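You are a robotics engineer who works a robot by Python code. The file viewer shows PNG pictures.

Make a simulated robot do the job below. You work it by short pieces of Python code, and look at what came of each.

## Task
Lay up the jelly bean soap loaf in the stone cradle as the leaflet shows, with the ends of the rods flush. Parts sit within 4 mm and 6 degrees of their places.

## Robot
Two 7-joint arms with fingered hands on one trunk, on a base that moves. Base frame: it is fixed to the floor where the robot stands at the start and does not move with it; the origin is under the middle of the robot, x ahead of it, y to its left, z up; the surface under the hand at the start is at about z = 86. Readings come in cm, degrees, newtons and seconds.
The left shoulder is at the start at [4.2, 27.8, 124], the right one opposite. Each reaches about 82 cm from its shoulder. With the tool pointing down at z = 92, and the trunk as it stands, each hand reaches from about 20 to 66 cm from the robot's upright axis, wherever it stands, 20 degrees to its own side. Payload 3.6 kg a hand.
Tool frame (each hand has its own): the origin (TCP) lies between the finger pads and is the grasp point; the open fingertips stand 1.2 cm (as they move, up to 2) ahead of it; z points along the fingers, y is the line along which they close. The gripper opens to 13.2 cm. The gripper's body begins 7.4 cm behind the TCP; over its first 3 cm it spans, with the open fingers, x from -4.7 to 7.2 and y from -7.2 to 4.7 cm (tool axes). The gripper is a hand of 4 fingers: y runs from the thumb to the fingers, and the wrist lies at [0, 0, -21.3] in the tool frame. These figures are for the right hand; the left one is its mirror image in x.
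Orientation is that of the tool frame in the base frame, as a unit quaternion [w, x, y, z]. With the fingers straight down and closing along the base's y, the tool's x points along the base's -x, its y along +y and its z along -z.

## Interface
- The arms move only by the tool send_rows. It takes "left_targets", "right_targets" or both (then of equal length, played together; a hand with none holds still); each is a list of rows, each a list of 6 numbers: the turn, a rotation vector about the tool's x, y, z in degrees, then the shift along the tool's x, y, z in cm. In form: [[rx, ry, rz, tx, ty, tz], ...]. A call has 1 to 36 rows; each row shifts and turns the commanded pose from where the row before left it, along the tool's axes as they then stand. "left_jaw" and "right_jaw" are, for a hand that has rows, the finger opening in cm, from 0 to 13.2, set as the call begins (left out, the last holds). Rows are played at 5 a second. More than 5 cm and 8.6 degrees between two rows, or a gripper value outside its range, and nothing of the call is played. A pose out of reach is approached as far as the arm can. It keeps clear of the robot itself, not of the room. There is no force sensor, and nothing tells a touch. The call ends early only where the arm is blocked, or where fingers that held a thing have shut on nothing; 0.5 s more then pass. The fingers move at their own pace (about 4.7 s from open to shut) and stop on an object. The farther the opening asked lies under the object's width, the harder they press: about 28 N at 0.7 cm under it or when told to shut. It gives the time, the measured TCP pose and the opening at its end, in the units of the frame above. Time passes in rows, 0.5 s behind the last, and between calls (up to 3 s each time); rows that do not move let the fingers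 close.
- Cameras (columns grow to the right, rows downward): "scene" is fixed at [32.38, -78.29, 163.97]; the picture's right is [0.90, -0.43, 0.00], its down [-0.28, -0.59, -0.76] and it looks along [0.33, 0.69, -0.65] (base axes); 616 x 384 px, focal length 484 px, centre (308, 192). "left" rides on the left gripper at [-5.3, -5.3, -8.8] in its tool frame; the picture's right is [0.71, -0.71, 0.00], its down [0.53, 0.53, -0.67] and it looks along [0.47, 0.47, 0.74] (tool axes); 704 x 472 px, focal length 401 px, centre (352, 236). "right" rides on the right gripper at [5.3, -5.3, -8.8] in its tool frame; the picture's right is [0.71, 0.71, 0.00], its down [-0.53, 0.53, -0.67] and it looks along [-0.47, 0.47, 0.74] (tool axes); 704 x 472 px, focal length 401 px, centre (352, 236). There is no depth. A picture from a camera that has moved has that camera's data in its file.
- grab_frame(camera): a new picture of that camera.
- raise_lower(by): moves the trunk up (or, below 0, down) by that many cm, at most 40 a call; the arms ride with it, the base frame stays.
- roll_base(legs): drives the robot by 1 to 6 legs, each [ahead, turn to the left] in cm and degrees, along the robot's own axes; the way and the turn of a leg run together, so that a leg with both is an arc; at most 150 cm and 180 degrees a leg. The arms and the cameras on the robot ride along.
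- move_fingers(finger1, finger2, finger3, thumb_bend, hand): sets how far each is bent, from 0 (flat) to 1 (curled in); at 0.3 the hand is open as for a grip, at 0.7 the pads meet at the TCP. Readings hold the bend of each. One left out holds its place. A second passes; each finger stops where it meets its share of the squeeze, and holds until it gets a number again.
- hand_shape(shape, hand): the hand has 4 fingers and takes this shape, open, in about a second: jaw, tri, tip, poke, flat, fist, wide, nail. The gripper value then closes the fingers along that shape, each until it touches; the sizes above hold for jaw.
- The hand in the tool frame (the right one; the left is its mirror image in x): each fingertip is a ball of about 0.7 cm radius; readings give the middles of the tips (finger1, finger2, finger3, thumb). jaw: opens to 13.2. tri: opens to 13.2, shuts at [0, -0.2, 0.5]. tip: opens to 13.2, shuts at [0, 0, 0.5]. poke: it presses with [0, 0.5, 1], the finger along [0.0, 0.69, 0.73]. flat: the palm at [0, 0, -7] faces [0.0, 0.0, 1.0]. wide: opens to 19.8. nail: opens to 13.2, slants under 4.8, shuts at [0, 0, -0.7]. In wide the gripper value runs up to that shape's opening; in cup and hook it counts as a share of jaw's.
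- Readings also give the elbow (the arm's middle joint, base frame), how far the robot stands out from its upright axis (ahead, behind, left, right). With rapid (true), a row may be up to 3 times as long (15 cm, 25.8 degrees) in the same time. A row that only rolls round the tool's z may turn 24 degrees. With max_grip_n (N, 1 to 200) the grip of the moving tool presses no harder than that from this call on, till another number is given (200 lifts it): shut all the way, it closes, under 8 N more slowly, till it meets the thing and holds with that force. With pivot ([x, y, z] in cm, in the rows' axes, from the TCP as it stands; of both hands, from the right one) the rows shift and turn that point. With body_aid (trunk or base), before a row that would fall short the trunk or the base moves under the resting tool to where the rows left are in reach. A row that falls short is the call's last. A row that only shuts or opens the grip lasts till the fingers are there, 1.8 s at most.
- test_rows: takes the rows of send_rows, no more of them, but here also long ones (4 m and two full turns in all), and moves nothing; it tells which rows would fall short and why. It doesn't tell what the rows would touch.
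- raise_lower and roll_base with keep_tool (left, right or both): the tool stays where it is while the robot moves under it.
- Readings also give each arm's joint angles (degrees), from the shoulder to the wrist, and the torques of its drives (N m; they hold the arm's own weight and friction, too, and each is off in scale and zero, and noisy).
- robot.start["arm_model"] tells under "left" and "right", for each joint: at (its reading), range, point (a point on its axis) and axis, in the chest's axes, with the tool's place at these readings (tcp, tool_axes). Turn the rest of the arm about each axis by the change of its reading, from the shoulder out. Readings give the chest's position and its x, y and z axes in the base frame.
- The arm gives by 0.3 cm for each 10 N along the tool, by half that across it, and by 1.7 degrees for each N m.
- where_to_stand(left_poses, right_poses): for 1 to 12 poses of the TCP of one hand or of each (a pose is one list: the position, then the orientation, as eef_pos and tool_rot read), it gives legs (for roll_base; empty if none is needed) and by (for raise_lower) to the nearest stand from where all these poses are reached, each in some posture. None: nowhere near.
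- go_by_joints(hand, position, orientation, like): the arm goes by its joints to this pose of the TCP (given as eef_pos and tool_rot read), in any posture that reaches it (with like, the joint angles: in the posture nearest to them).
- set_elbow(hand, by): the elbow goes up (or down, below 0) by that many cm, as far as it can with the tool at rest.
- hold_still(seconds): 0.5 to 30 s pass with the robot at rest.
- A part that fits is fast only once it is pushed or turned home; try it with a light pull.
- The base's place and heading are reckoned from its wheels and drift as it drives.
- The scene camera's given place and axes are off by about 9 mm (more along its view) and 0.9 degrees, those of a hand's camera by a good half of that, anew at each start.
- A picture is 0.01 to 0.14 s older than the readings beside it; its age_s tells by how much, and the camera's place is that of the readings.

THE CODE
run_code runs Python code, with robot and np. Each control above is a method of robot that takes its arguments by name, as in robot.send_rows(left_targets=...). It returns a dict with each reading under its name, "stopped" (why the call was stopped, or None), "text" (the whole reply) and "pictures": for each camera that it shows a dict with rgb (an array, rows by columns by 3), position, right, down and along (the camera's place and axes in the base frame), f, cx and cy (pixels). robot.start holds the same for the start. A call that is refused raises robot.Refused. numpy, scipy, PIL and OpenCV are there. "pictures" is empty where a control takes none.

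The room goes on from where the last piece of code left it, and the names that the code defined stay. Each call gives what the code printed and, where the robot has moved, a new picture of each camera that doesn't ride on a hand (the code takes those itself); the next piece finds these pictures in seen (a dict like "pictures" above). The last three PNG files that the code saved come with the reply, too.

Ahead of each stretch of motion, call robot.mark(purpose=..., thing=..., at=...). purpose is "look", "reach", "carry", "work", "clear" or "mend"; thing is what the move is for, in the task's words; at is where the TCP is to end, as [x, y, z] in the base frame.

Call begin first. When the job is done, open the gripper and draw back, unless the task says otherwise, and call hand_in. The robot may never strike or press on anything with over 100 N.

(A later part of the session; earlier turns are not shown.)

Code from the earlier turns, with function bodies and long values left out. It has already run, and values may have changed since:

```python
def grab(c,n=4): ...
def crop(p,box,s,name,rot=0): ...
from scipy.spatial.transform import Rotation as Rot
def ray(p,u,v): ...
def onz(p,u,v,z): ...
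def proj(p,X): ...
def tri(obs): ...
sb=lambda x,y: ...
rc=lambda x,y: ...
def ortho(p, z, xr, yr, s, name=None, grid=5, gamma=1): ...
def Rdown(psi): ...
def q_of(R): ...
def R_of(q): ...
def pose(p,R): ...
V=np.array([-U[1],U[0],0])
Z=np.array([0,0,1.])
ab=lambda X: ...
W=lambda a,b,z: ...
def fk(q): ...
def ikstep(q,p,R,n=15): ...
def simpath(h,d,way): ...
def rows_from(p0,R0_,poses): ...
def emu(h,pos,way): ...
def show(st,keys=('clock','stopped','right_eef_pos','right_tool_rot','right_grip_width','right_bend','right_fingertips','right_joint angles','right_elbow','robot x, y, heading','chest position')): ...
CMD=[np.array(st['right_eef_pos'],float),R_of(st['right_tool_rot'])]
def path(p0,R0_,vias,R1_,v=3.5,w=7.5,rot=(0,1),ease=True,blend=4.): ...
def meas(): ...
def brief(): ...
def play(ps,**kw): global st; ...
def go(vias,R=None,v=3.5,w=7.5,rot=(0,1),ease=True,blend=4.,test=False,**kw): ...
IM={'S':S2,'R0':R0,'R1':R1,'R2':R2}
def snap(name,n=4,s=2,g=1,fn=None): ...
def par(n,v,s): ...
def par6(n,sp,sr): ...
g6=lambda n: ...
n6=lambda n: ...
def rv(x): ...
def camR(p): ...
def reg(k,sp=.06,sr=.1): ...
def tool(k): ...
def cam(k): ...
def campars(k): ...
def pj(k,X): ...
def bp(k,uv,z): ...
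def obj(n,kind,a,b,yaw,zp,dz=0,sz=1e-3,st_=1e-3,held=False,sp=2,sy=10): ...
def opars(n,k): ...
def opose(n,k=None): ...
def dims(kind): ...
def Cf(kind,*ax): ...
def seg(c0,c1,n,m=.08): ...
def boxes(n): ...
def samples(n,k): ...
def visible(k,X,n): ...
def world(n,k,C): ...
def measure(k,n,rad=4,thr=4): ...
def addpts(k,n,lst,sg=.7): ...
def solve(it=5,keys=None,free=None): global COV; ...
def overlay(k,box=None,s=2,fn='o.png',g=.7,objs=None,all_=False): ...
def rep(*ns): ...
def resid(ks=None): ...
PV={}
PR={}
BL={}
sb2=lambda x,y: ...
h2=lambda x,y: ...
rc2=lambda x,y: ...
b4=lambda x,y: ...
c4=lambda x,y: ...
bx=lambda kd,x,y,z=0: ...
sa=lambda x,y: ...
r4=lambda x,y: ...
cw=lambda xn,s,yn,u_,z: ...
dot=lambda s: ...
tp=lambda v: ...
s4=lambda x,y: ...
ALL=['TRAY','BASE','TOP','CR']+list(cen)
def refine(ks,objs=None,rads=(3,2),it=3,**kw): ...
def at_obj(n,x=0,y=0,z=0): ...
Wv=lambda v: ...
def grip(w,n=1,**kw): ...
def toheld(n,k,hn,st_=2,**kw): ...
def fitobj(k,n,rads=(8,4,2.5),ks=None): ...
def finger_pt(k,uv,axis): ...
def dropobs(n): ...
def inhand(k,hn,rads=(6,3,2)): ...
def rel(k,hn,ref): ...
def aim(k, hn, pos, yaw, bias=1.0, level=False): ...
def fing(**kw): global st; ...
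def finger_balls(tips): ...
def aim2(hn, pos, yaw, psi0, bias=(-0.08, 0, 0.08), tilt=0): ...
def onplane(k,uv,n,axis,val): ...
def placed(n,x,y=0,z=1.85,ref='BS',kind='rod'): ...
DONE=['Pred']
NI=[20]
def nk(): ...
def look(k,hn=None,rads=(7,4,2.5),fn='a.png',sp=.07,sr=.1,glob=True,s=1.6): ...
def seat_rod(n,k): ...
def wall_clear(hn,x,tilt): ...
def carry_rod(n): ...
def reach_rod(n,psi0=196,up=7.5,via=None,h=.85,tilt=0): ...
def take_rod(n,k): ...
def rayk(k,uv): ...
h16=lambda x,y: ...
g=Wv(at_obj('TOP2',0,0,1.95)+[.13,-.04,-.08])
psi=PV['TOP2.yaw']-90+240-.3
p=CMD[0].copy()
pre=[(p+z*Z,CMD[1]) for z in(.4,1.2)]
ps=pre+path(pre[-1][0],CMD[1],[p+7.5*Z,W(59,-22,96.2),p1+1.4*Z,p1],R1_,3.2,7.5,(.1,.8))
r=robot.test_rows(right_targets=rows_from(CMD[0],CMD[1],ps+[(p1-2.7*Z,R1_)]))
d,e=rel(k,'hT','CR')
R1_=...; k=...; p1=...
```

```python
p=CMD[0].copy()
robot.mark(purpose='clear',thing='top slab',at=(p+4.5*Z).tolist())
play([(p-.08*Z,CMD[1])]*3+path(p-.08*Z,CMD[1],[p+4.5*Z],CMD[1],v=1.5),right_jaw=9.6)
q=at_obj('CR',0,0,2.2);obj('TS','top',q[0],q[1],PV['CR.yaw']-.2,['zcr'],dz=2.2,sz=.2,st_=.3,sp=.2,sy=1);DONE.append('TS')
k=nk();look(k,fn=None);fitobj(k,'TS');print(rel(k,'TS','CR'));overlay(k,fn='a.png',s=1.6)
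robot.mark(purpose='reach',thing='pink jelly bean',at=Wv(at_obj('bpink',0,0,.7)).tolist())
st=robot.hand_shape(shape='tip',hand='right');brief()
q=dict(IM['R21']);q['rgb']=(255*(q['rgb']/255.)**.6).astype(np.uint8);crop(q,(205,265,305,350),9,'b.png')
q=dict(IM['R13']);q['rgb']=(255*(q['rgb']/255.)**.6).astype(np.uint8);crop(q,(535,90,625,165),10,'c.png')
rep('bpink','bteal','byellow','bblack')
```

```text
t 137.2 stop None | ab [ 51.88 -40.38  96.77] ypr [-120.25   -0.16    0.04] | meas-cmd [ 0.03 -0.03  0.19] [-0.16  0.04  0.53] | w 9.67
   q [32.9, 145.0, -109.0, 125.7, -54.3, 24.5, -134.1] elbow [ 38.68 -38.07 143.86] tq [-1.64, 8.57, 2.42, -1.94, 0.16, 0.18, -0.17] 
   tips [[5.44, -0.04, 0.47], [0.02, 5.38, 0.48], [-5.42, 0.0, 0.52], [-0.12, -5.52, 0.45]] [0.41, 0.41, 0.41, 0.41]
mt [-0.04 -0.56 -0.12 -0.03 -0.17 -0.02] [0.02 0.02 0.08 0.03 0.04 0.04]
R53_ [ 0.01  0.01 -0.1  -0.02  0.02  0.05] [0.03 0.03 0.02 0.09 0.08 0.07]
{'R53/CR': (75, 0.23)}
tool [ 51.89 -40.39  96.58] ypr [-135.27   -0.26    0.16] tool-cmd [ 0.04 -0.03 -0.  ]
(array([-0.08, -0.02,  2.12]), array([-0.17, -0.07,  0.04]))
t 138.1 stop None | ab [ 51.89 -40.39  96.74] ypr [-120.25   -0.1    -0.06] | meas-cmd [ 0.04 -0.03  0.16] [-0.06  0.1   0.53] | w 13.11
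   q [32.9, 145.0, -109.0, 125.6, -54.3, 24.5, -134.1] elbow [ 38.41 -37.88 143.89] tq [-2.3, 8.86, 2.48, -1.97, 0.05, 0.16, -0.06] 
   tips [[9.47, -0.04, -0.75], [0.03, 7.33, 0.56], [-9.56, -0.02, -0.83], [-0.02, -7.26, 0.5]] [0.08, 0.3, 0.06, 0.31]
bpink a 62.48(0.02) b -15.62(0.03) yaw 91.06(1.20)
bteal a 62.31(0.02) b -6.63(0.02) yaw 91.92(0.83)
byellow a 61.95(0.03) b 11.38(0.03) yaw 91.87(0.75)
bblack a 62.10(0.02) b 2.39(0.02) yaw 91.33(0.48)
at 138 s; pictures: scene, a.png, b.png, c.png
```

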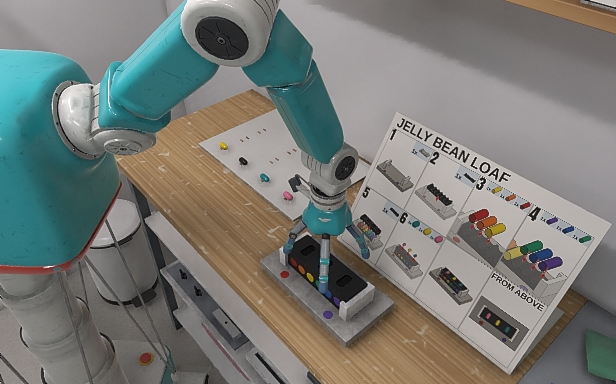

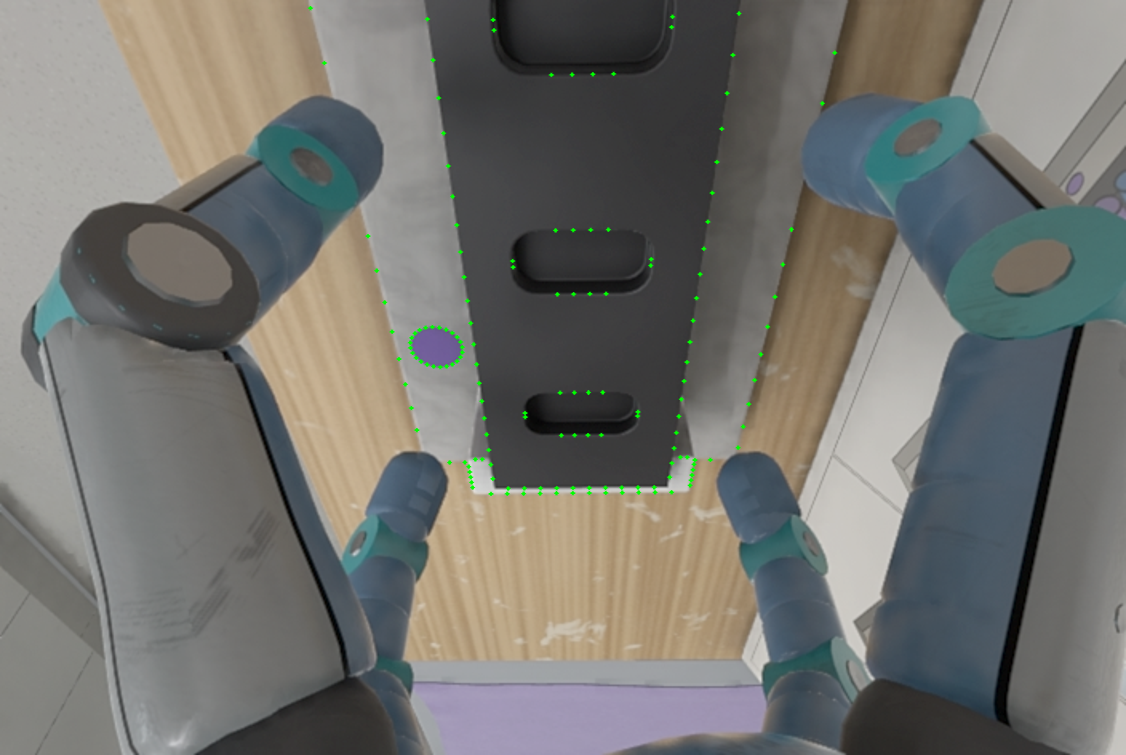

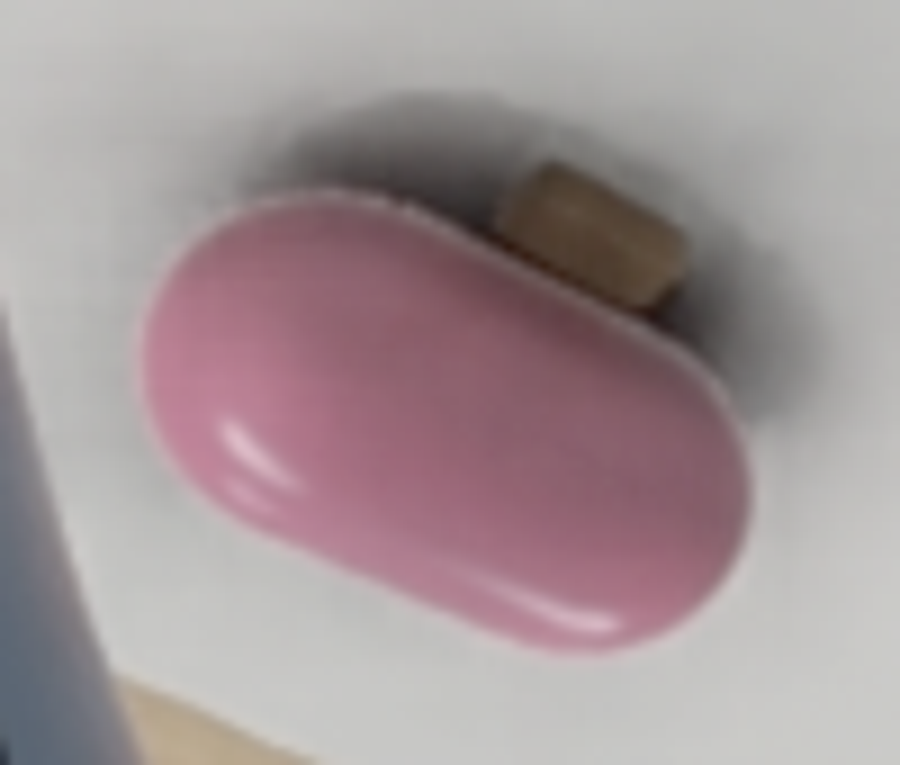

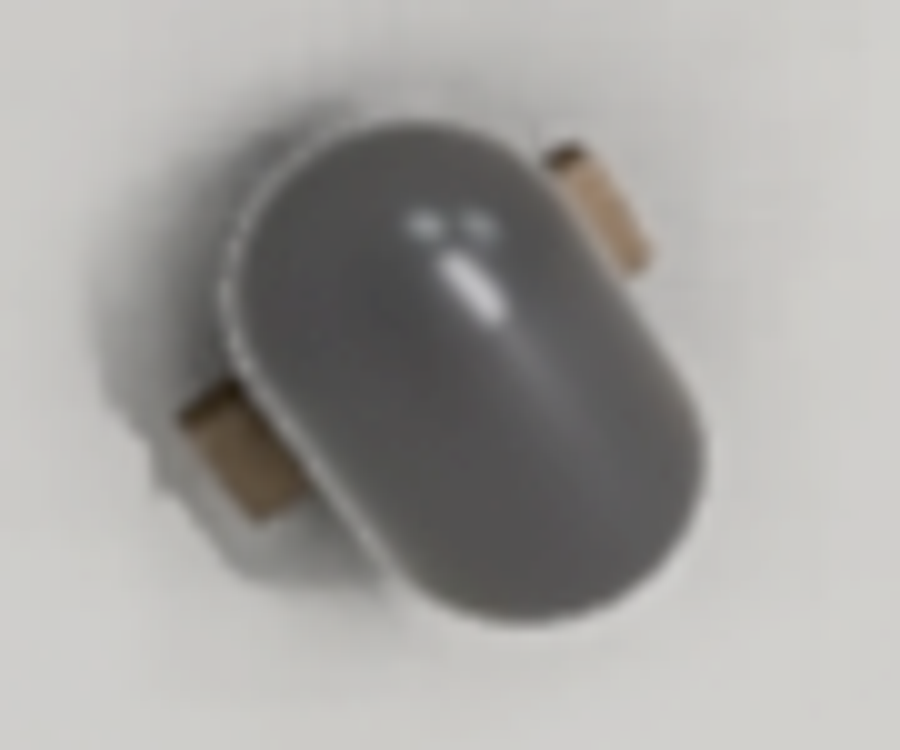

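```python
IM['R21']['objs']=['bpink'];obj('tmp','bean',PV['bpink.a'],PV['bpink.b'],91,['ztray','beanR']);IM['R21']['objs']=['tmp'];fitobj('R21','tmp');dropobs('tmp')
c9=lambda x,y:(205+x/9,265+y/9)
e=[onplane('R21',c9(*u),'tmp',2,-PV['beanR']) for u in[(552,160),(690,240)]];print('chock foot',e)
print('chock top',[onplane('R21',c9(*u),'tmp',1,e[0][1]) for u in[(535,195),(660,270)]])
obj('tmp','top',PV['TS.a'],PV['TS.b'],PV['TS.yaw'],['zcr'],dz=PV['TS.z'])
rim=onplane('R52',h16(580,424),'hT',2,PV['tH']);print('rim',rim,'floor',onplane('R52',h16(580,403),'hT',0,rim[0]))
def reach_bean(n,up,tilt,h=.72):
    R=Rdown(286.0)*Rot.from_euler('y',tilt,degrees=True)
    g=Wv(at_obj(n)+[.03,0.06,-.06])-R.apply([0,0,h])
    p=CMD[0].copy()
    ps=path(p,CMD[1],([p+up*Z] if up else [])+[g+8.5*Z,g+2.2*Z],R,3.2,7.5,(.05,.9),blend=5)
    r=robot.test_rows(right_targets=rows_from(CMD[0],CMD[1],ps[:35]+[(g,R)]))
    if 'every row is in reach' not in r: print(r['text']);return None
    robot.mark(purpose='reach',thing=n[1:]+' jelly bean',at=g.tolist())
    if not play(ps,right_jaw=2.7,max_grip_n=(200 if not up else 5)): return None
    k=nk();look(k);d=opose(n)[0].T@(tool(k)[1]-at_obj(n));print('tool in bean frame',d);return k
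k=reach_bean('bpink',0,3)
```

```text
chock foot [array([ 0.35, -0.98, -0.72]), array([-0.42, -0.97, -0.72])]
chock top [array([ 0.4 , -0.98, -0.5 ]), array([-0.29, -0.98, -0.47])]
rim [-0.87  0.02  2.41] floor [-0.87  0.01  1.84]
t 141.2 stop None | ab [ 62.59 -15.59  90.37] ypr [-73.9    2.93   0.09] | meas-cmd [0.07 0.01 0.17] [-0.04 -0.1   0.1 ] | w 2.6
   q [23.2, 109.0, -60.5, 122.5, -91.6, 45.8, -110.3] elbow [ 52.97 -36.17 131.02] tq [5.23, 11.21, 5.14, -0.48, 0.1, -0.01, -0.1] 
   tips [[9.19, -0.09, -0.54], [0.02, 2.02, 0.51], [-9.6, 0.02, -0.88], [-0.03, -1.93, 0.55]] [0.09, 0.62, 0.06, 0.62]
mt [-0.04 -0.57 -0.12 -0.03 -0.17 -0.02] [0.02 0.02 0.08 0.03 0.04 0.04]
R54_ [-0.07  0.    0.1  -0.03  0.04 -0.13] [0.02 0.02 0.02 0.09 0.09 0.05]
{'R54/TRAY': (11, 0.09), 'R54/CR': (12, 0.22), 'R54/bpink': (24, 0.41), 'R54/bteal': (7, 0.19)}
tool [ 62.54 -15.59  90.45] ypr [-88.94   2.95   0.14] tool-cmd [0.03 0.01 0.25]
tool in bean frame [ 0.04 -0.05  3.11]
at 141 s; pictures: scene, a.png
```

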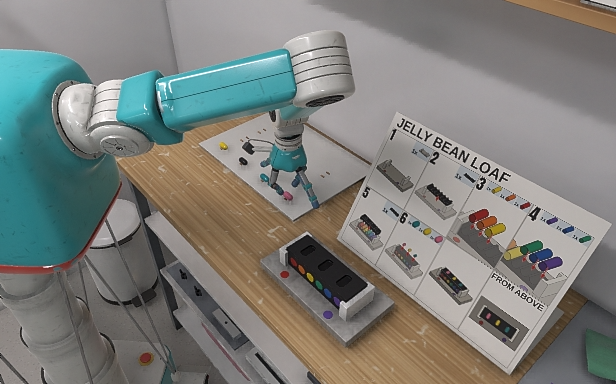

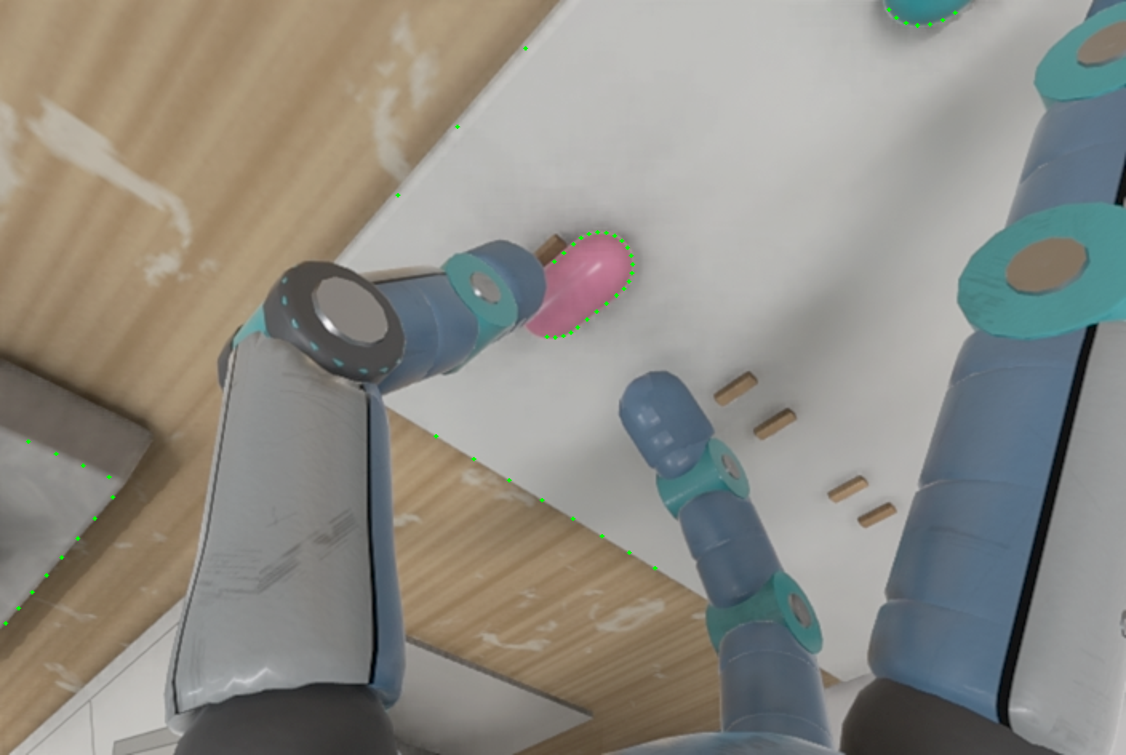

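```python
def take_bean(n,k,h=.78):
    Rt,tt=tool(k);g=Wv(at_obj(n)-Rt@[0,0,h]-(tt-ab(CMD[0])))
    go(g,v=.9,max_grip_n=5)
    k=nk();look(k,fn='b.png',s=1.3,glob=False);d=opose(n)[0].T@(tool(k)[1]-at_obj(n));print('tool in bean frame',d)
    if abs(d[0])>.25 or abs(d[1])>.2 or abs(d[2]-h)>.14: return None
    grip(0.0,2)
    ALL.remove(n);hn='h'+n;toheld(n,k,hn,st_=5)
    k=nk();look(k,hn,glob=False);return k
k=take_bean('bpink',k)
```

```text
t 142.5 stop None | ab [ 62.61 -15.66  88.06] ypr [-73.64   3.09   0.12] | meas-cmd [0.15 0.02 0.19] [ 0.12 -0.09  0.35] | w 2.63
   q [21.9, 105.6, -61.3, 120.6, -95.4, 44.7, -108.6] elbow [ 53.69 -36.03 129.04] tq [4.75, 11.55, 4.5, -0.36, 0.06, 0.07, 0.0] 
   tips [[9.24, 0.06, -0.56], [0.02, 2.02, 0.51], [-9.6, 0.02, -0.88], [-0.03, -1.93, 0.55]] [0.09, 0.62, 0.06, 0.62]
mt [-0.04 -0.57 -0.12 -0.03 -0.17 -0.02] [0.02 0.02 0.08 0.03 0.04 0.04]
R55_ [-0.03  0.04  0.11 -0.   -0.04 -0.13] [0.01 0.01 0.01 0.07 0.08 0.05]
{'R55/TRAY': (11, 0.1), 'R55/CR': (6, 0.33), 'R55/bpink': (30, 0.64), 'R55/bteal': (11, 0.68)}
tool [ 62.55 -15.6   88.14] ypr [-88.91   3.01   0.16] tool-cmd [0.09 0.08 0.27]
tool in bean frame [ 0.03 -0.06  0.8 ]
t 144.0 stop None | ab [ 62.51 -15.59  88.14] ypr [-73.64   3.09   0.12] | meas-cmd [0.04 0.09 0.27] [ 0.12 -0.09  0.35] | w 1.21
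   q [21.9, 105.7, -61.3, 120.7, -95.3, 44.8, -108.7] elbow [ 53.69 -36.03 129.04] tq [5.23, 10.82, 4.11, -0.24, 0.05, 0.08, -0.05] 
   tips [[8.74, -0.03, -0.22], [0.05, 1.21, 0.52], [-8.81, 0.0, -0.24], [-0.04, -1.07, 0.5]] [0.14, 0.67, 0.14, 0.67]
mt [-0.04 -0.57 -0.12 -0.03 -0.17 -0.02] [0.02 0.02 0.08 0.03 0.04 0.04]
R56_ [ 0.    0.04  0.11 -0.02  0.05 -0.1 ] [0.01 0.01 0.02 0.08 0.09 0.05]
{'R56/TRAY': (10, 0.18), 'R56/CR': (6, 0.41), 'R56/bteal': (8, 0.29)}
inhand 22 0.39 hbpink a -0.14(0.04) b -0.12(0.07) yaw 178.84(1.74) z -0.42(0.09) p 0.78(2.38)
tool [ 62.51 -15.63  88.21] ypr [-88.96   2.87   0.19] tool-cmd [0.05 0.05 0.34]
at 144 s; pictures: scene, b.png, a.png
```

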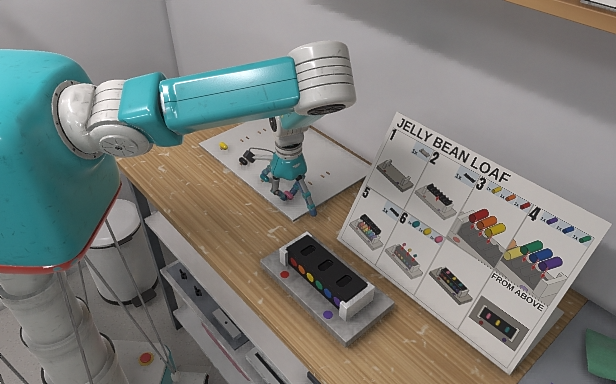

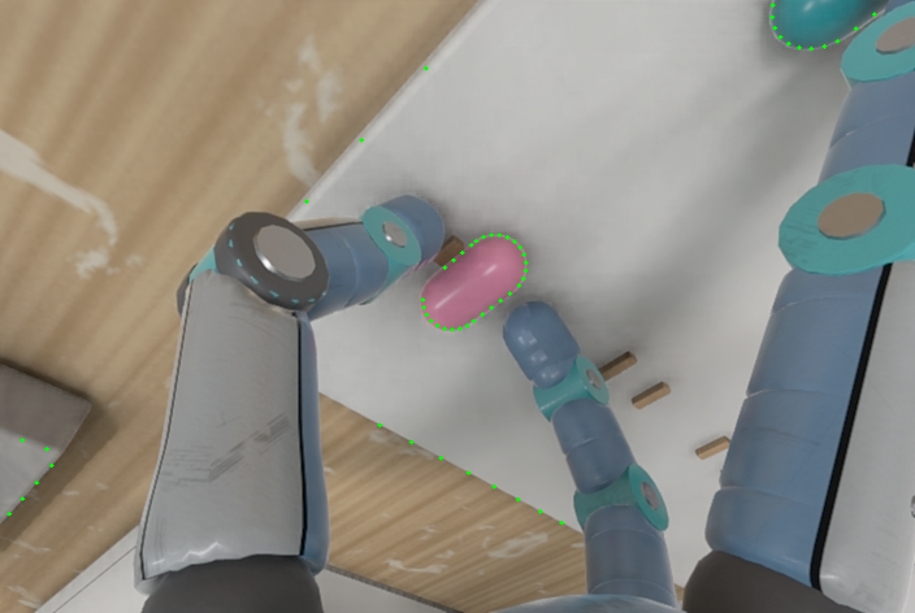

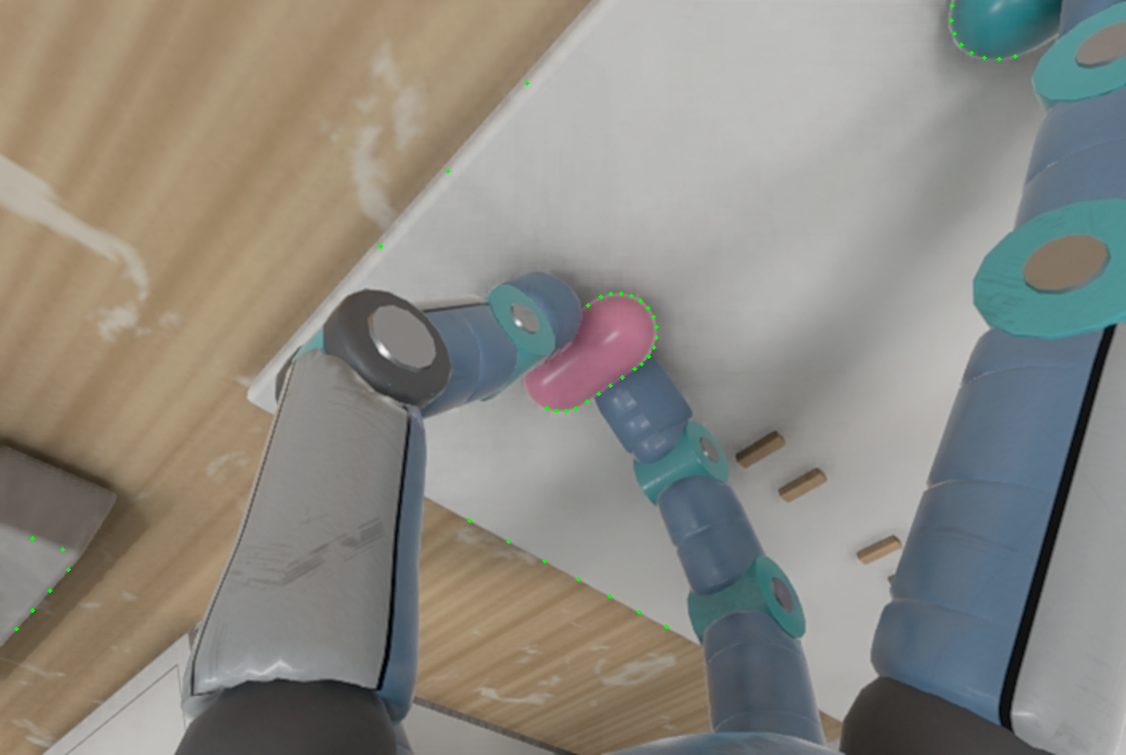

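```python
pock={'bpink':5,'byellow':0,'bteal':-5}
def bean_prior(hn):
    tp_=st['right_fingertips'];PR[hn+'.b']=((tp_[1][1]+tp_[3][1])/2,.025);PR[hn+'.z']=(-.78,.04)
def carry_bean(n,k,tilt):
    hn='h'+n;bean_prior(hn);inhand(k,hn)
    p1,R1_=aim2(hn,at_obj('TS',pock[n],0,PV['tH']+1.7),PV['TS.yaw']+90,196,bias=(.05,-.05,.12),tilt=tilt)
    p=CMD[0].copy();pre=[(p+z*Z,CMD[1]) for z in(.4,1.2)]
    ps=pre+path(pre[-1][0],CMD[1],[p+9*Z,p1+2*Z,p1],R1_,3.0,7.5,(.1,.9),blend=5)
    r=robot.test_rows(right_targets=rows_from(CMD[0],CMD[1],ps[:35]+[(p1-1.3*Z,R1_)]))
    if 'every row is in reach' not in r: print(r['text']);return None
    robot.mark(purpose='carry',thing=n[1:]+' jelly bean',at=(p1-1.25*Z).tolist())
    if not play(ps): return None
    bean_prior(hn);k=nk();look(k,hn);print(rel(k,hn,'TS'));rep('TS');return k
DONE.remove('TS');ALL.append('TS')
k=carry_bean('bpink',k,3)
```

```text
inhand 19 0.24 hbpink a -0.00(0.02) b 0.09(0.02) yaw 177.61(2.20) z -0.73(0.03) p 4.60(2.73)
t 148.7 stop None | ab [ 51.83 -35.32  95.07] ypr [-161.59    3.15   -0.07] | meas-cmd [0.13 0.01 0.17] [ 0.11 -0.12  0.43] | w 1.13
   q [18.3, 141.0, -97.5, 134.6, -68.8, 10.4, -70.5] elbow [ 42.32 -35.52 144.36] tq [-1.34, 10.53, 1.79, -0.94, 0.03, 0.07, -0.12] 
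   tips [[7.83, -0.05, 0.28], [0.05, 1.21, 0.52], [-7.96, -0.01, 0.15], [-0.04, -1.07, 0.5]] [0.24, 0.67, 0.23, 0.67]
mt [-0.04 -0.57 -0.12 -0.03 -0.17 -0.02] [0.02 0.02 0.08 0.03 0.03 0.03]
R57_ [ 0.01 -0.01 -0.07 -0.04  0.05  0.02] [0.02 0.02 0.02 0.06 0.07 0.05]
{'R57/CR': (61, 0.43), 'R57/BS': (21, 0.12), 'R57/TS': (57, 0.14)}
inhand 19 0.27 hbpink a -0.02(0.02) b 0.09(0.02) yaw 179.08(2.18) z -0.72(0.03) p 4.81(2.87)
tool [ 51.82 -35.39  94.96] ypr [-176.59    2.98   -0.08] tool-cmd [ 0.11 -0.06  0.06]
(array([ 4.98, -0.09,  4.06]), array([-88.11,   1.78,   0.08]))
TS a 51.84(0.02) b -40.45(0.02) yaw 90.61(0.07) z 2.13(0.02) p -0.05(0.10) r 0.06(0.22)
at 149 s; pictures: scene, a.png
```

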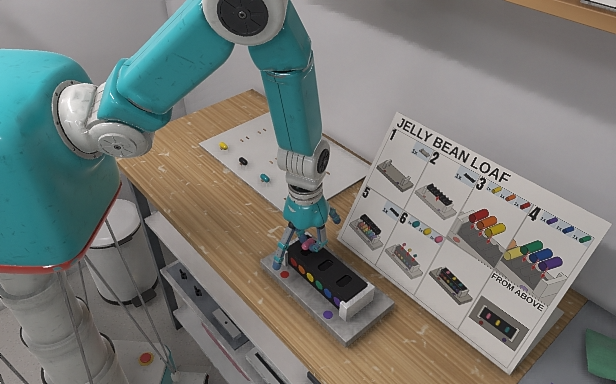

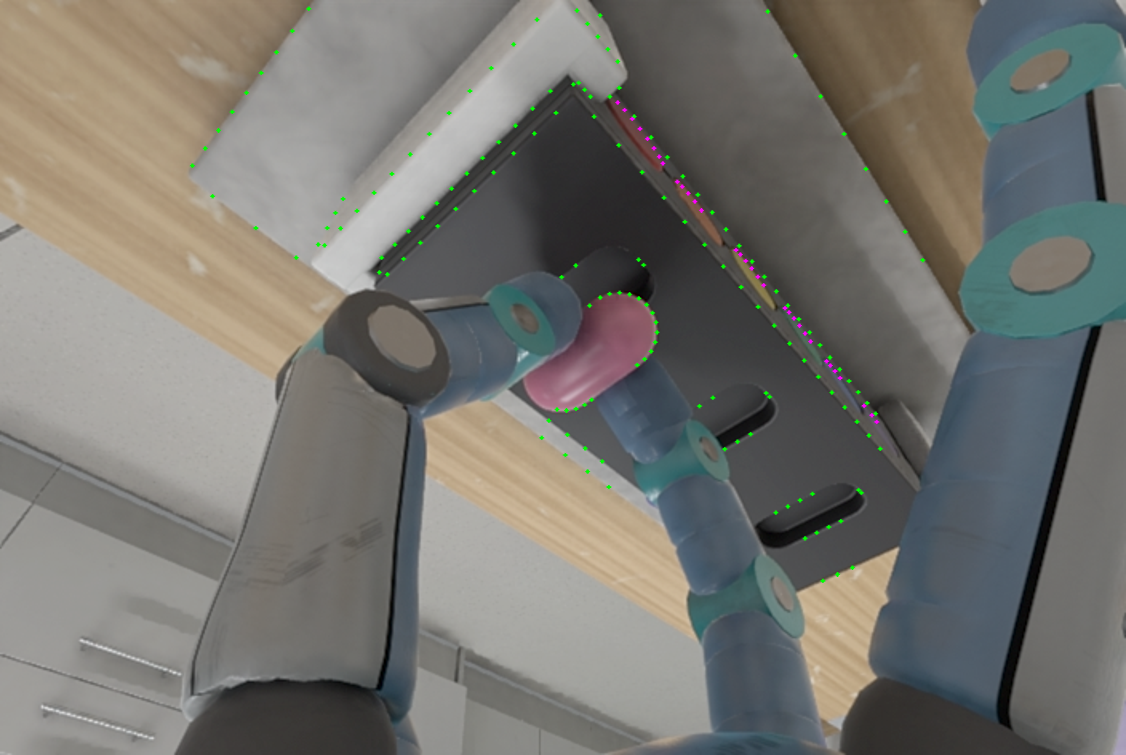

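```python
def seat_bean(n,k):
    hn='h'+n;y=PV[hn+'.yaw'];y0=round(y/180)*180;PV[hn+'.yaw']=y0+.6*(y-y0)
    p1,R1_=aim(k,hn,at_obj('TS',pock[n],0,PV['tH']+1.2+PV[hn+'.z']),PV['TS.yaw']+90)
    if not play([(p1+z*Z,R1_) for z in(.9,.55,.25,.08,0)]): return False
    k=nk();look(k,hn,fn='b.png',s=1.3,glob=False);d,e=rel(k,hn,'TS');print(d,e)
    if abs(d[0]-pock[n])>.17 or abs(d[1])>.2 or d[2]>PV['tH']+.68: return False
    robot.mark(purpose='clear',thing=n[1:]+' jelly bean',at=(CMD[0]+3*Z).tolist())
    grip(2.7,1)
    placed(n,pock[n],z=PV['tH']+.17,ref='TS',kind='bean');ALL.remove('P'+n);DONE.append('P'+n);PR['P'+n+'.z']=(PV['P'+n+'.z'],.03)
    k=nk();look(k,fn=None,glob=False);fitobj(k,'P'+n);dropobs('P'+n);print('PLACED',rel(k,'P'+n,'TS'));overlay(k,fn='a.png',s=1.6);return True
print(seat_bean('bpink',k))
```

```text
t 149.8 stop None | ab [ 51.68 -35.31  94.01] ypr [-164.02    3.01   -0.04] | meas-cmd [ 0.07 -0.01  0.28] [ 0.04 -0.    0.26] | w 1.14
   q [10.5, 138.6, -93.0, 134.5, -71.6, 5.6, -63.6] elbow [ 44.37 -34.63 143.54] tq [-0.62, 9.02, 1.26, -1.06, 0.01, -0.07, -0.02] 
   tips [[7.83, -0.05, 0.28], [0.05, 1.21, 0.52], [-7.96, -0.01, 0.15], [-0.04, -1.07, 0.5]] [0.24, 0.67, 0.23, 0.67]
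mt [-0.04 -0.57 -0.12 -0.03 -0.17 -0.02] [0.02 0.02 0.08 0.03 0.03 0.03]
R58_ [-0.07  0.04  0.02  0.02 -0.04  0.05] [0.   0.   0.01 0.05 0.06 0.04]
{'R58/CR': (54, 0.26), 'R58/BS': (19, 0.13), 'R58/TS': (48, 0.19)}
inhand 19 0.23 hbpink a -0.03(0.02) b 0.10(0.02) yaw 178.94(2.16) z -0.71(0.03) p 4.67(2.82)
tool [ 51.64 -35.35  93.98] ypr [-179.05    2.98    0.11] tool-cmd [ 0.02 -0.05  0.25]
[5.01 0.09 3.1 ] [-90.72   1.62  -0.11]
t 151.4 stop None | ab [ 51.71 -35.38  93.89] ypr [-164.13    3.      0.07] | meas-cmd [ 0.09 -0.07  0.16] [-0.07 -0.02  0.14] | w 2.89
   q [10.1, 138.2, -92.8, 134.4, -71.8, 5.2, -63.4] elbow [ 44.96 -34.51 143.64] tq [-0.73, 9.82, 1.45, -1.42, -0.06, -0.08, -0.04] 
   tips [[9.02, -0.02, -0.47], [-0.04, 1.46, 0.2], [-9.17, -0.01, -0.49], [0.06, -1.6, 0.24]] [0.12, 0.67, 0.11, 0.62]
mt [-0.04 -0.57 -0.12 -0.03 -0.17 -0.02] [0.02 0.02 0.08 0.03 0.03 0.03]
R59_ [-0.09  0.09 -0.01 -0.11 -0.01  0.06] [0.   0.   0.01 0.05 0.06 0.04]
{'R59/CR': (57, 0.45), 'R59/BS': (21, 0.25), 'R59/TS': (53, 0.2)}
tool [ 51.62 -35.32  93.82] ypr [-179.05    2.98   -0.06] tool-cmd [ 0.01 -0.02  0.09]
PLACED (array([ 5.05, -0.01,  2.6 ]), array([90.19,  0.06,  0.05]))
True
at 151 s; pictures: scene, b.png, a.png
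```

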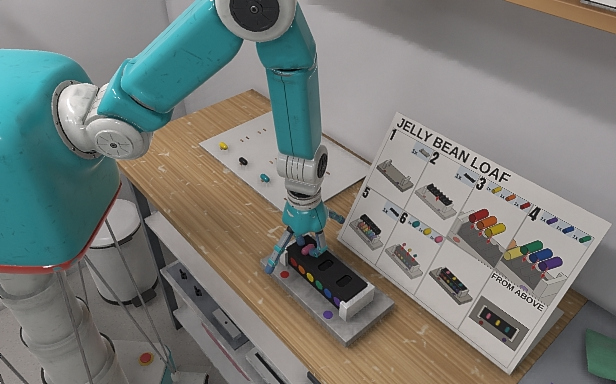

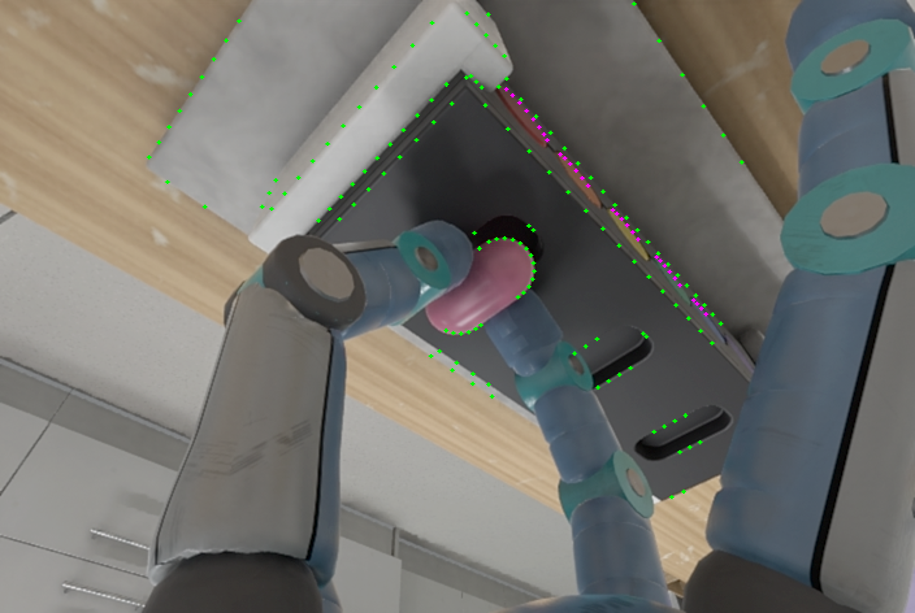

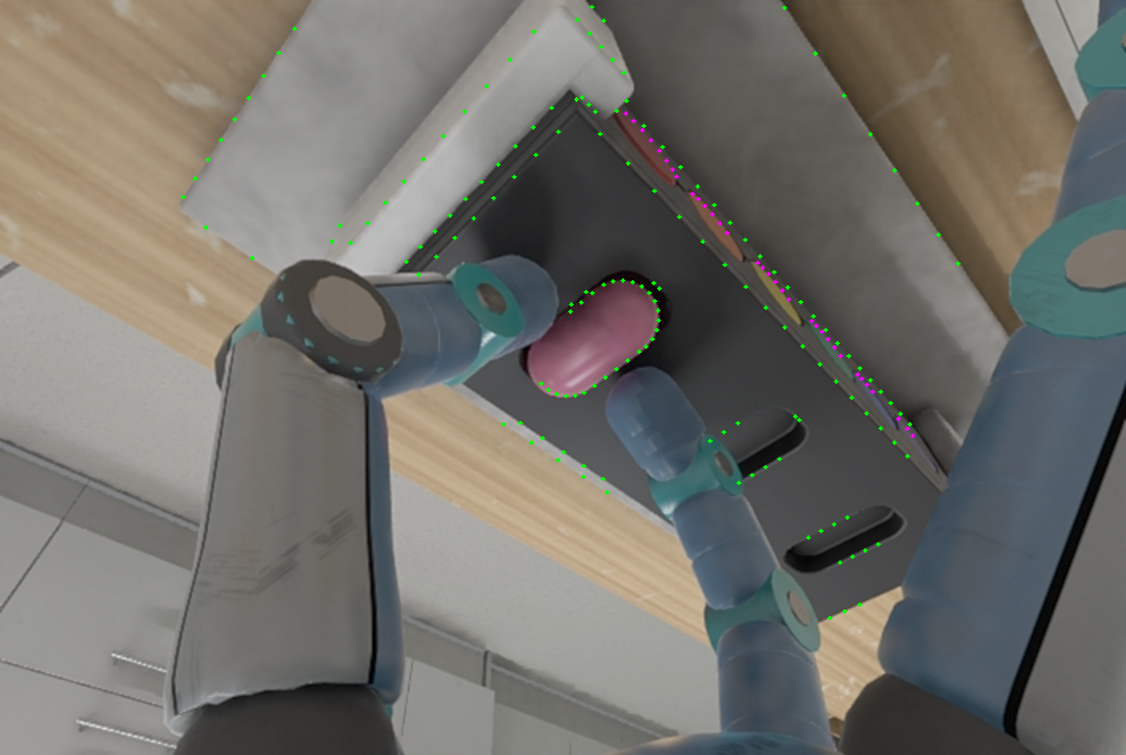

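```python
def reach_bean(n,tilt,h=.78):
    R=Rdown(286.0)*Rot.from_euler('y',tilt,degrees=True)
    g=Wv(at_obj(n)+[.0,0.03,-.18])-R.apply([0,0,h])
    p=CMD[0].copy();pre=[(p+z*Z,CMD[1]) for z in(.4,1.2)]
    ps=pre+path(pre[-1][0],CMD[1],[p+2.8*Z,g+7.5*Z,g+2.2*Z],R,3.5,7.5,(.05,.85),blend=5)
    r=robot.test_rows(right_targets=rows_from(CMD[0],CMD[1],ps[:35]+[(g,R)]))
    if 'every row is in reach' not in r: print(r['text']);return None
    robot.mark(purpose='reach',thing=n[1:]+' jelly bean',at=g.tolist())
    if not play(ps): return None
    k=nk();look(k,fn='c.png',s=1.3);d=opose(n)[0].T@(tool(k)[1]-at_obj(n));print('tool in bean frame',d)
    return k if (k,n) in BL and len(BL[(k,n)]['f']())>15 and np.median(np.abs(BL[(k,n)]['f']()))<1.2 else None
k=reach_bean('byellow',4.5)
if k: k=take_bean('byellow',k)
```

```text
t 156.2 stop None | ab [61.93 11.52 90.21] ypr [-73.9    4.42  -0.03] | meas-cmd [-0.02  0.17  0.07] [-0.08  0.01  0.1 ] | w 2.7
   q [42.3, 57.6, -45.5, 102.5, -110.6, 87.3, -90.4] elbow [ 59.56 -18.98 111.83] tq [13.47, 8.22, 7.04, 2.02, 0.01, -0.05, -0.04] 
   tips [[9.62, 0.02, -0.96], [0.0, 2.06, 0.49], [-9.52, -0.04, -0.94], [0.01, -2.0, 0.52]] [0.06, 0.62, 0.06, 0.62]
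mt [-0.04 -0.57 -0.12 -0.03 -0.17 -0.03] [0.02 0.01 0.08 0.03 0.03 0.03]
R60_ [-0.02 -0.03 -0.08 -0.03  0.01  0.09] [0.03 0.03 0.03 0.1  0.1  0.05]
{'R60/TRAY': (17, 0.38), 'R60/byellow': (25, 0.37)}
tool [61.97 11.43 90.16] ypr [-88.67   4.39  -0.02] tool-cmd [0.02 0.08 0.02]
tool in bean frame [ 0.05 -0.01  2.81]
t 157.0 stop None | ab [61.88 11.35 88.35] ypr [-73.81   4.26  -0.05] | meas-cmd [-0.07  0.11  0.24] [-0.24 -0.02  0.19] | w 2.7
   q [41.0, 56.7, -46.7, 101.2, -112.3, 85.4, -91.0] elbow [ 59.4  -19.18 111.03] tq [13.54, 6.74, 5.83, 1.17, 0.06, -0.01, -0.02] 
   tips [[9.62, 0.02, -0.96], [0.0, 2.06, 0.49], [-9.69, -0.01, -1.0], [0.01, -2.0, 0.52]] [0.06, 0.62, 0.04, 0.62]
mt [-0.04 -0.57 -0.12 -0.03 -0.17 -0.03] [0.02 0.01 0.08 0.03 0.03 0.03]
R61_ [ 0.12  0.02  0.01  0.   -0.    0.01] [0.01 0.01 0.01 0.07 0.1  0.05]
{'R61/TRAY': (13, 0.55), 'R61/bteal': (5, 0.12), 'R61/byellow': (32, 0.45)}
tool [61.96 11.29 88.33] ypr [-88.78   4.3   -0.06] tool-cmd [0.02 0.04 0.22]
tool in bean frame [-0.1  -0.    0.98]
at 157 s; pictures: scene, c.png, b.png
```

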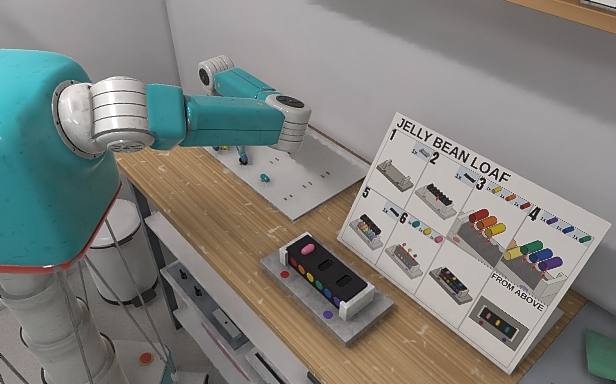

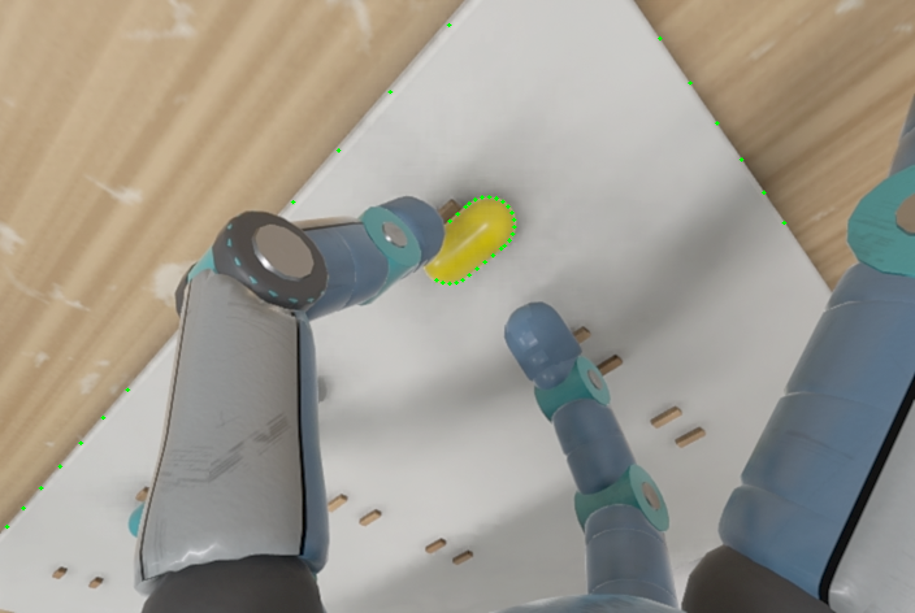

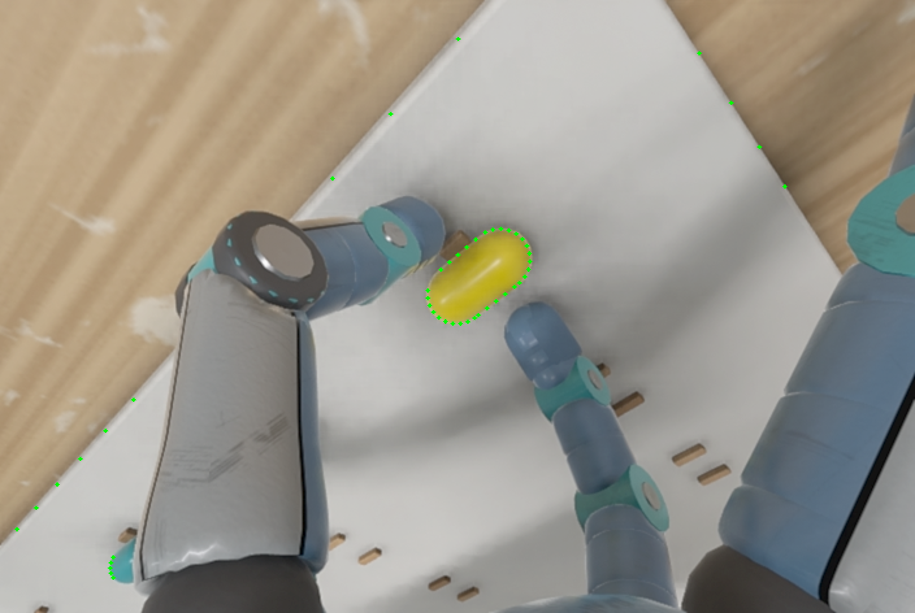

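```python
k='R%d'%NI[0];Rt,tt=tool(k);R=Rdown(286.0)*Rot.from_euler('y',-4.5,degrees=True)
g=Wv(at_obj('byellow')-np.array([.02,.04,.16]))-R.apply([0,0,.78])
robot.mark(purpose='mend',thing='yellow jelly bean',at=g.tolist())
go(g,R,w=3,ease=False)
k=nk();look(k,fn='b.png',s=1.3,glob=False);d=opose('byellow')[0].T@(tool(k)[1]-at_obj('byellow'));print('tool in bean frame',d)
IM['Sz']=grab('scene');reg('Sz');IM['Sz']['objs']=['bblack','bteal'];overlay('Sz',(205,130,305,205),10,fn='c.png')
```

```text
t 158.4 stop None | ab [61.92 11.49 88.14] ypr [-73.65  -4.49  -0.07] | meas-cmd [-0.02  0.08  0.17] [-0.01  0.07  0.35] | w 2.69
   q [46.5, 52.4, -51.0, 95.5, -112.2, 93.4, -90.4] elbow [ 59.88 -15.77 111.42] tq [15.16, 7.77, 7.14, 1.7, 0.09, 0.22, -0.06] 
   tips [[9.62, 0.02, -0.96], [0.0, 2.06, 0.49], [-9.57, -0.07, -0.9], [0.01, -2.0, 0.52]] [0.06, 0.62, 0.06, 0.62]
mt [-0.04 -0.57 -0.12 -0.03 -0.17 -0.03] [0.02 0.01 0.08 0.03 0.03 0.03]
R62_ [ 0.08 -0.01 -0.11 -0.07 -0.    0.1 ] [0.01 0.01 0.01 0.04 0.1  0.05]
{'R62/TRAY': (20, 0.41), 'R62/byellow': (33, 0.46)}
tool [61.99 11.46 88.04] ypr [-88.57  -4.6   -0.01] tool-cmd [0.05 0.05 0.07]
tool in bean frame [ 0.07 -0.03  0.69]
at 158 s; pictures: scene, b.png, c.png
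```

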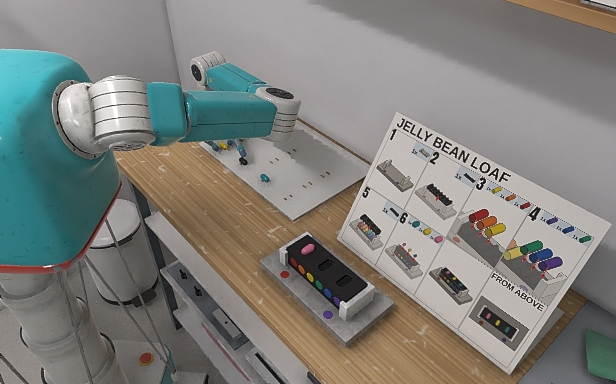

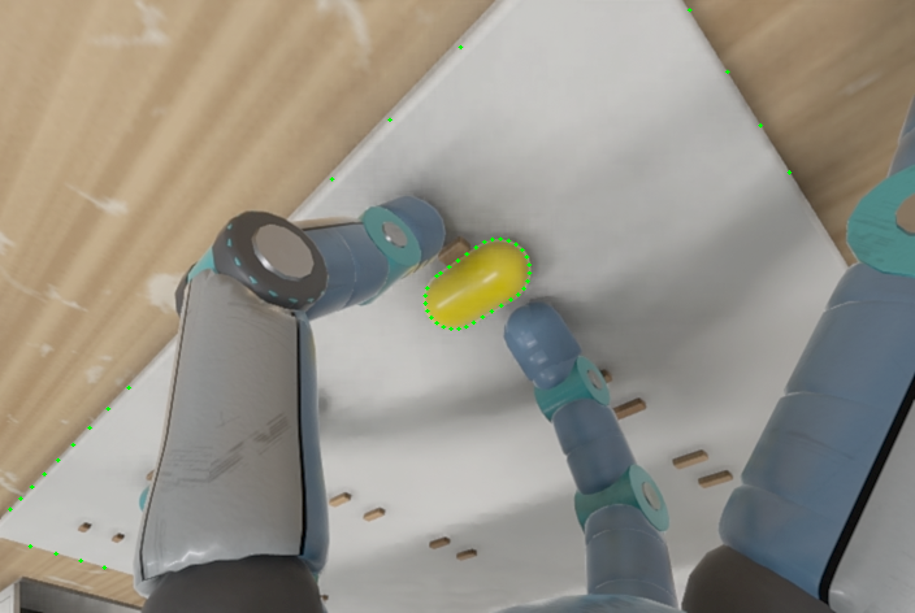

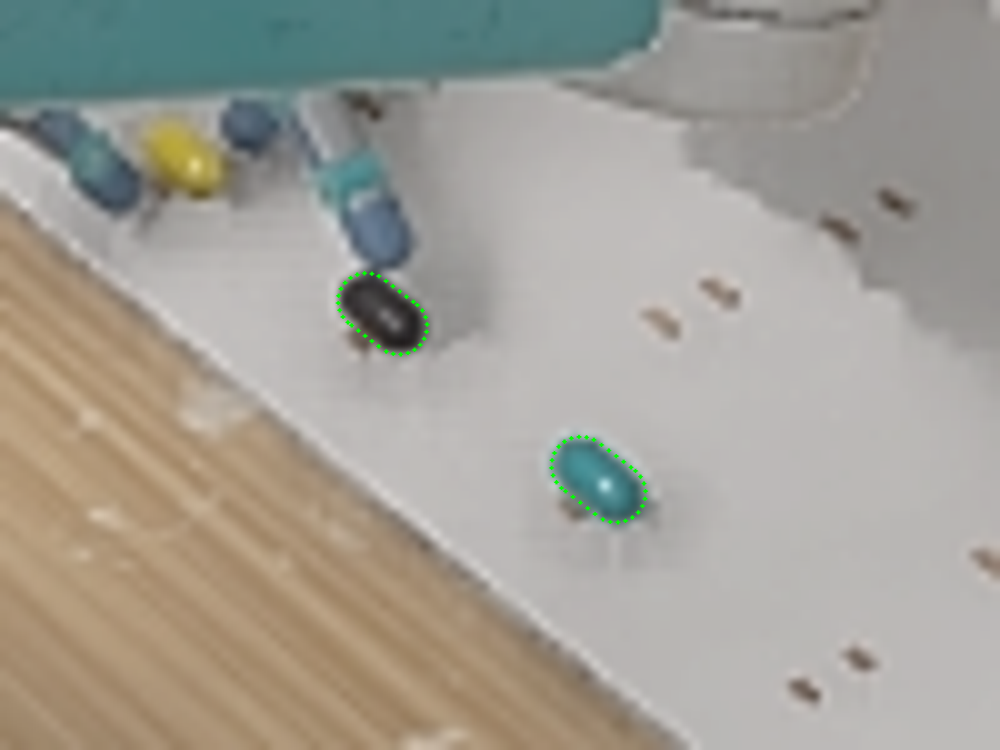

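```python
robot.mark(purpose='reach',thing='yellow jelly bean',at=CMD[0].tolist())
grip(0.0,2)
ALL.remove('byellow');toheld('byellow',k,'hbyellow',st_=5)
k=nk();look(k,'hbyellow',glob=False,fn='b.png',s=1.3)
def bean_prior(hn,z=-.74):
    tp_=st['right_fingertips'];PR[hn+'.b']=((tp_[1][1]+tp_[3][1])/2,.04);PR[hn+'.z']=(z,.03)
if .9<st['right_grip_width']<1.5: k=carry_bean('byellow',k,-4.5)
```

```text
t 160.1 stop None | ab [61.89 11.43 88.25] ypr [-73.65  -4.49  -0.07] | meas-cmd [-0.05  0.02  0.28] [-0.01  0.07  0.35] | w 0.91
   q [46.5, 52.5, -51.0, 95.5, -112.2, 93.4, -90.4] elbow [ 59.43 -15.6  111.52] tq [13.32, 6.01, 6.34, 1.38, 0.26, 0.1, -0.05] 
   tips [[8.71, -0.03, -0.26], [0.03, 1.12, 0.48], [-8.75, 0.04, -0.17], [0.03, -1.14, 0.5]] [0.15, 0.67, 0.15, 0.67]
mt [-0.04 -0.57 -0.12 -0.03 -0.17 -0.03] [0.02 0.01 0.08 0.03 0.03 0.03]
R63_ [ 0.1   0.03 -0.03 -0.03  0.    0.08] [0.01 0.01 0.03 0.07 0.1  0.04]
{'R63/TRAY': (24, 0.25), 'R63/bteal': (8, 0.32)}
inhand 20 0.18 hbyellow a -0.07(0.05) b -0.04(0.07) yaw 177.34(1.80) z -0.65(0.10) p -5.08(2.21)
tool [62.01 11.46 88.16] ypr [-88.74  -4.53   0.14] tool-cmd [0.07 0.05 0.2 ]
inhand 18 0.15 hbyellow a -0.03(0.02) b 0.01(0.02) yaw 176.45(1.80) z -0.73(0.03) p -3.45(1.93)
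t 166.0 stop None | ab [ 51.98 -40.39  95.05] ypr [-160.3    -4.65    0.01] | meas-cmd [ 0.15 -0.    0.14] [-0.06  0.14  0.54] | w 0.94
   q [27.0, 139.3, -105.3, 122.6, -48.8, 25.2, -96.3] elbow [ 41.74 -37.41 142.66] tq [-2.18, 10.58, 2.12, -1.26, -0.01, 0.11, -0.03] 
   tips [[7.83, 0.01, 0.17], [-0.04, 1.33, 0.62], [-8.39, 0.01, 0.01], [0.03, -1.14, 0.5]] [0.24, 0.66, 0.17, 0.67]
mt [-0.04 -0.57 -0.11 -0.03 -0.16 -0.03] [0.01 0.01 0.08 0.03 0.03 0.03]
R64_ [-0.07 -0.   -0.06 -0.01 -0.02  0.06] [0.02 0.02 0.02 0.07 0.08 0.05]
{'R64/CR': (30, 0.28), 'R64/BS': (13, 0.24), 'R64/TS': (60, 0.19)}
inhand 21 0.29 hbyellow a -0.03(0.02) b 0.07(0.02) yaw 178.79(1.62) z -0.75(0.03) p -3.85(1.75)
tool [ 51.94 -40.41  94.94] ypr [-175.4   -4.6    0.1] tool-cmd [ 0.11 -0.02  0.03]
(array([-0.03, -0.06,  4.01]), array([-87.19,   0.69,  -0.26]))
TS a 51.85(0.02) b -40.45(0.02) yaw 90.58(0.06) z 2.14(0.02) p -0.06(0.08) r 0.06(0.18)
at 166 s; pictures: scene, b.png, a.png
```

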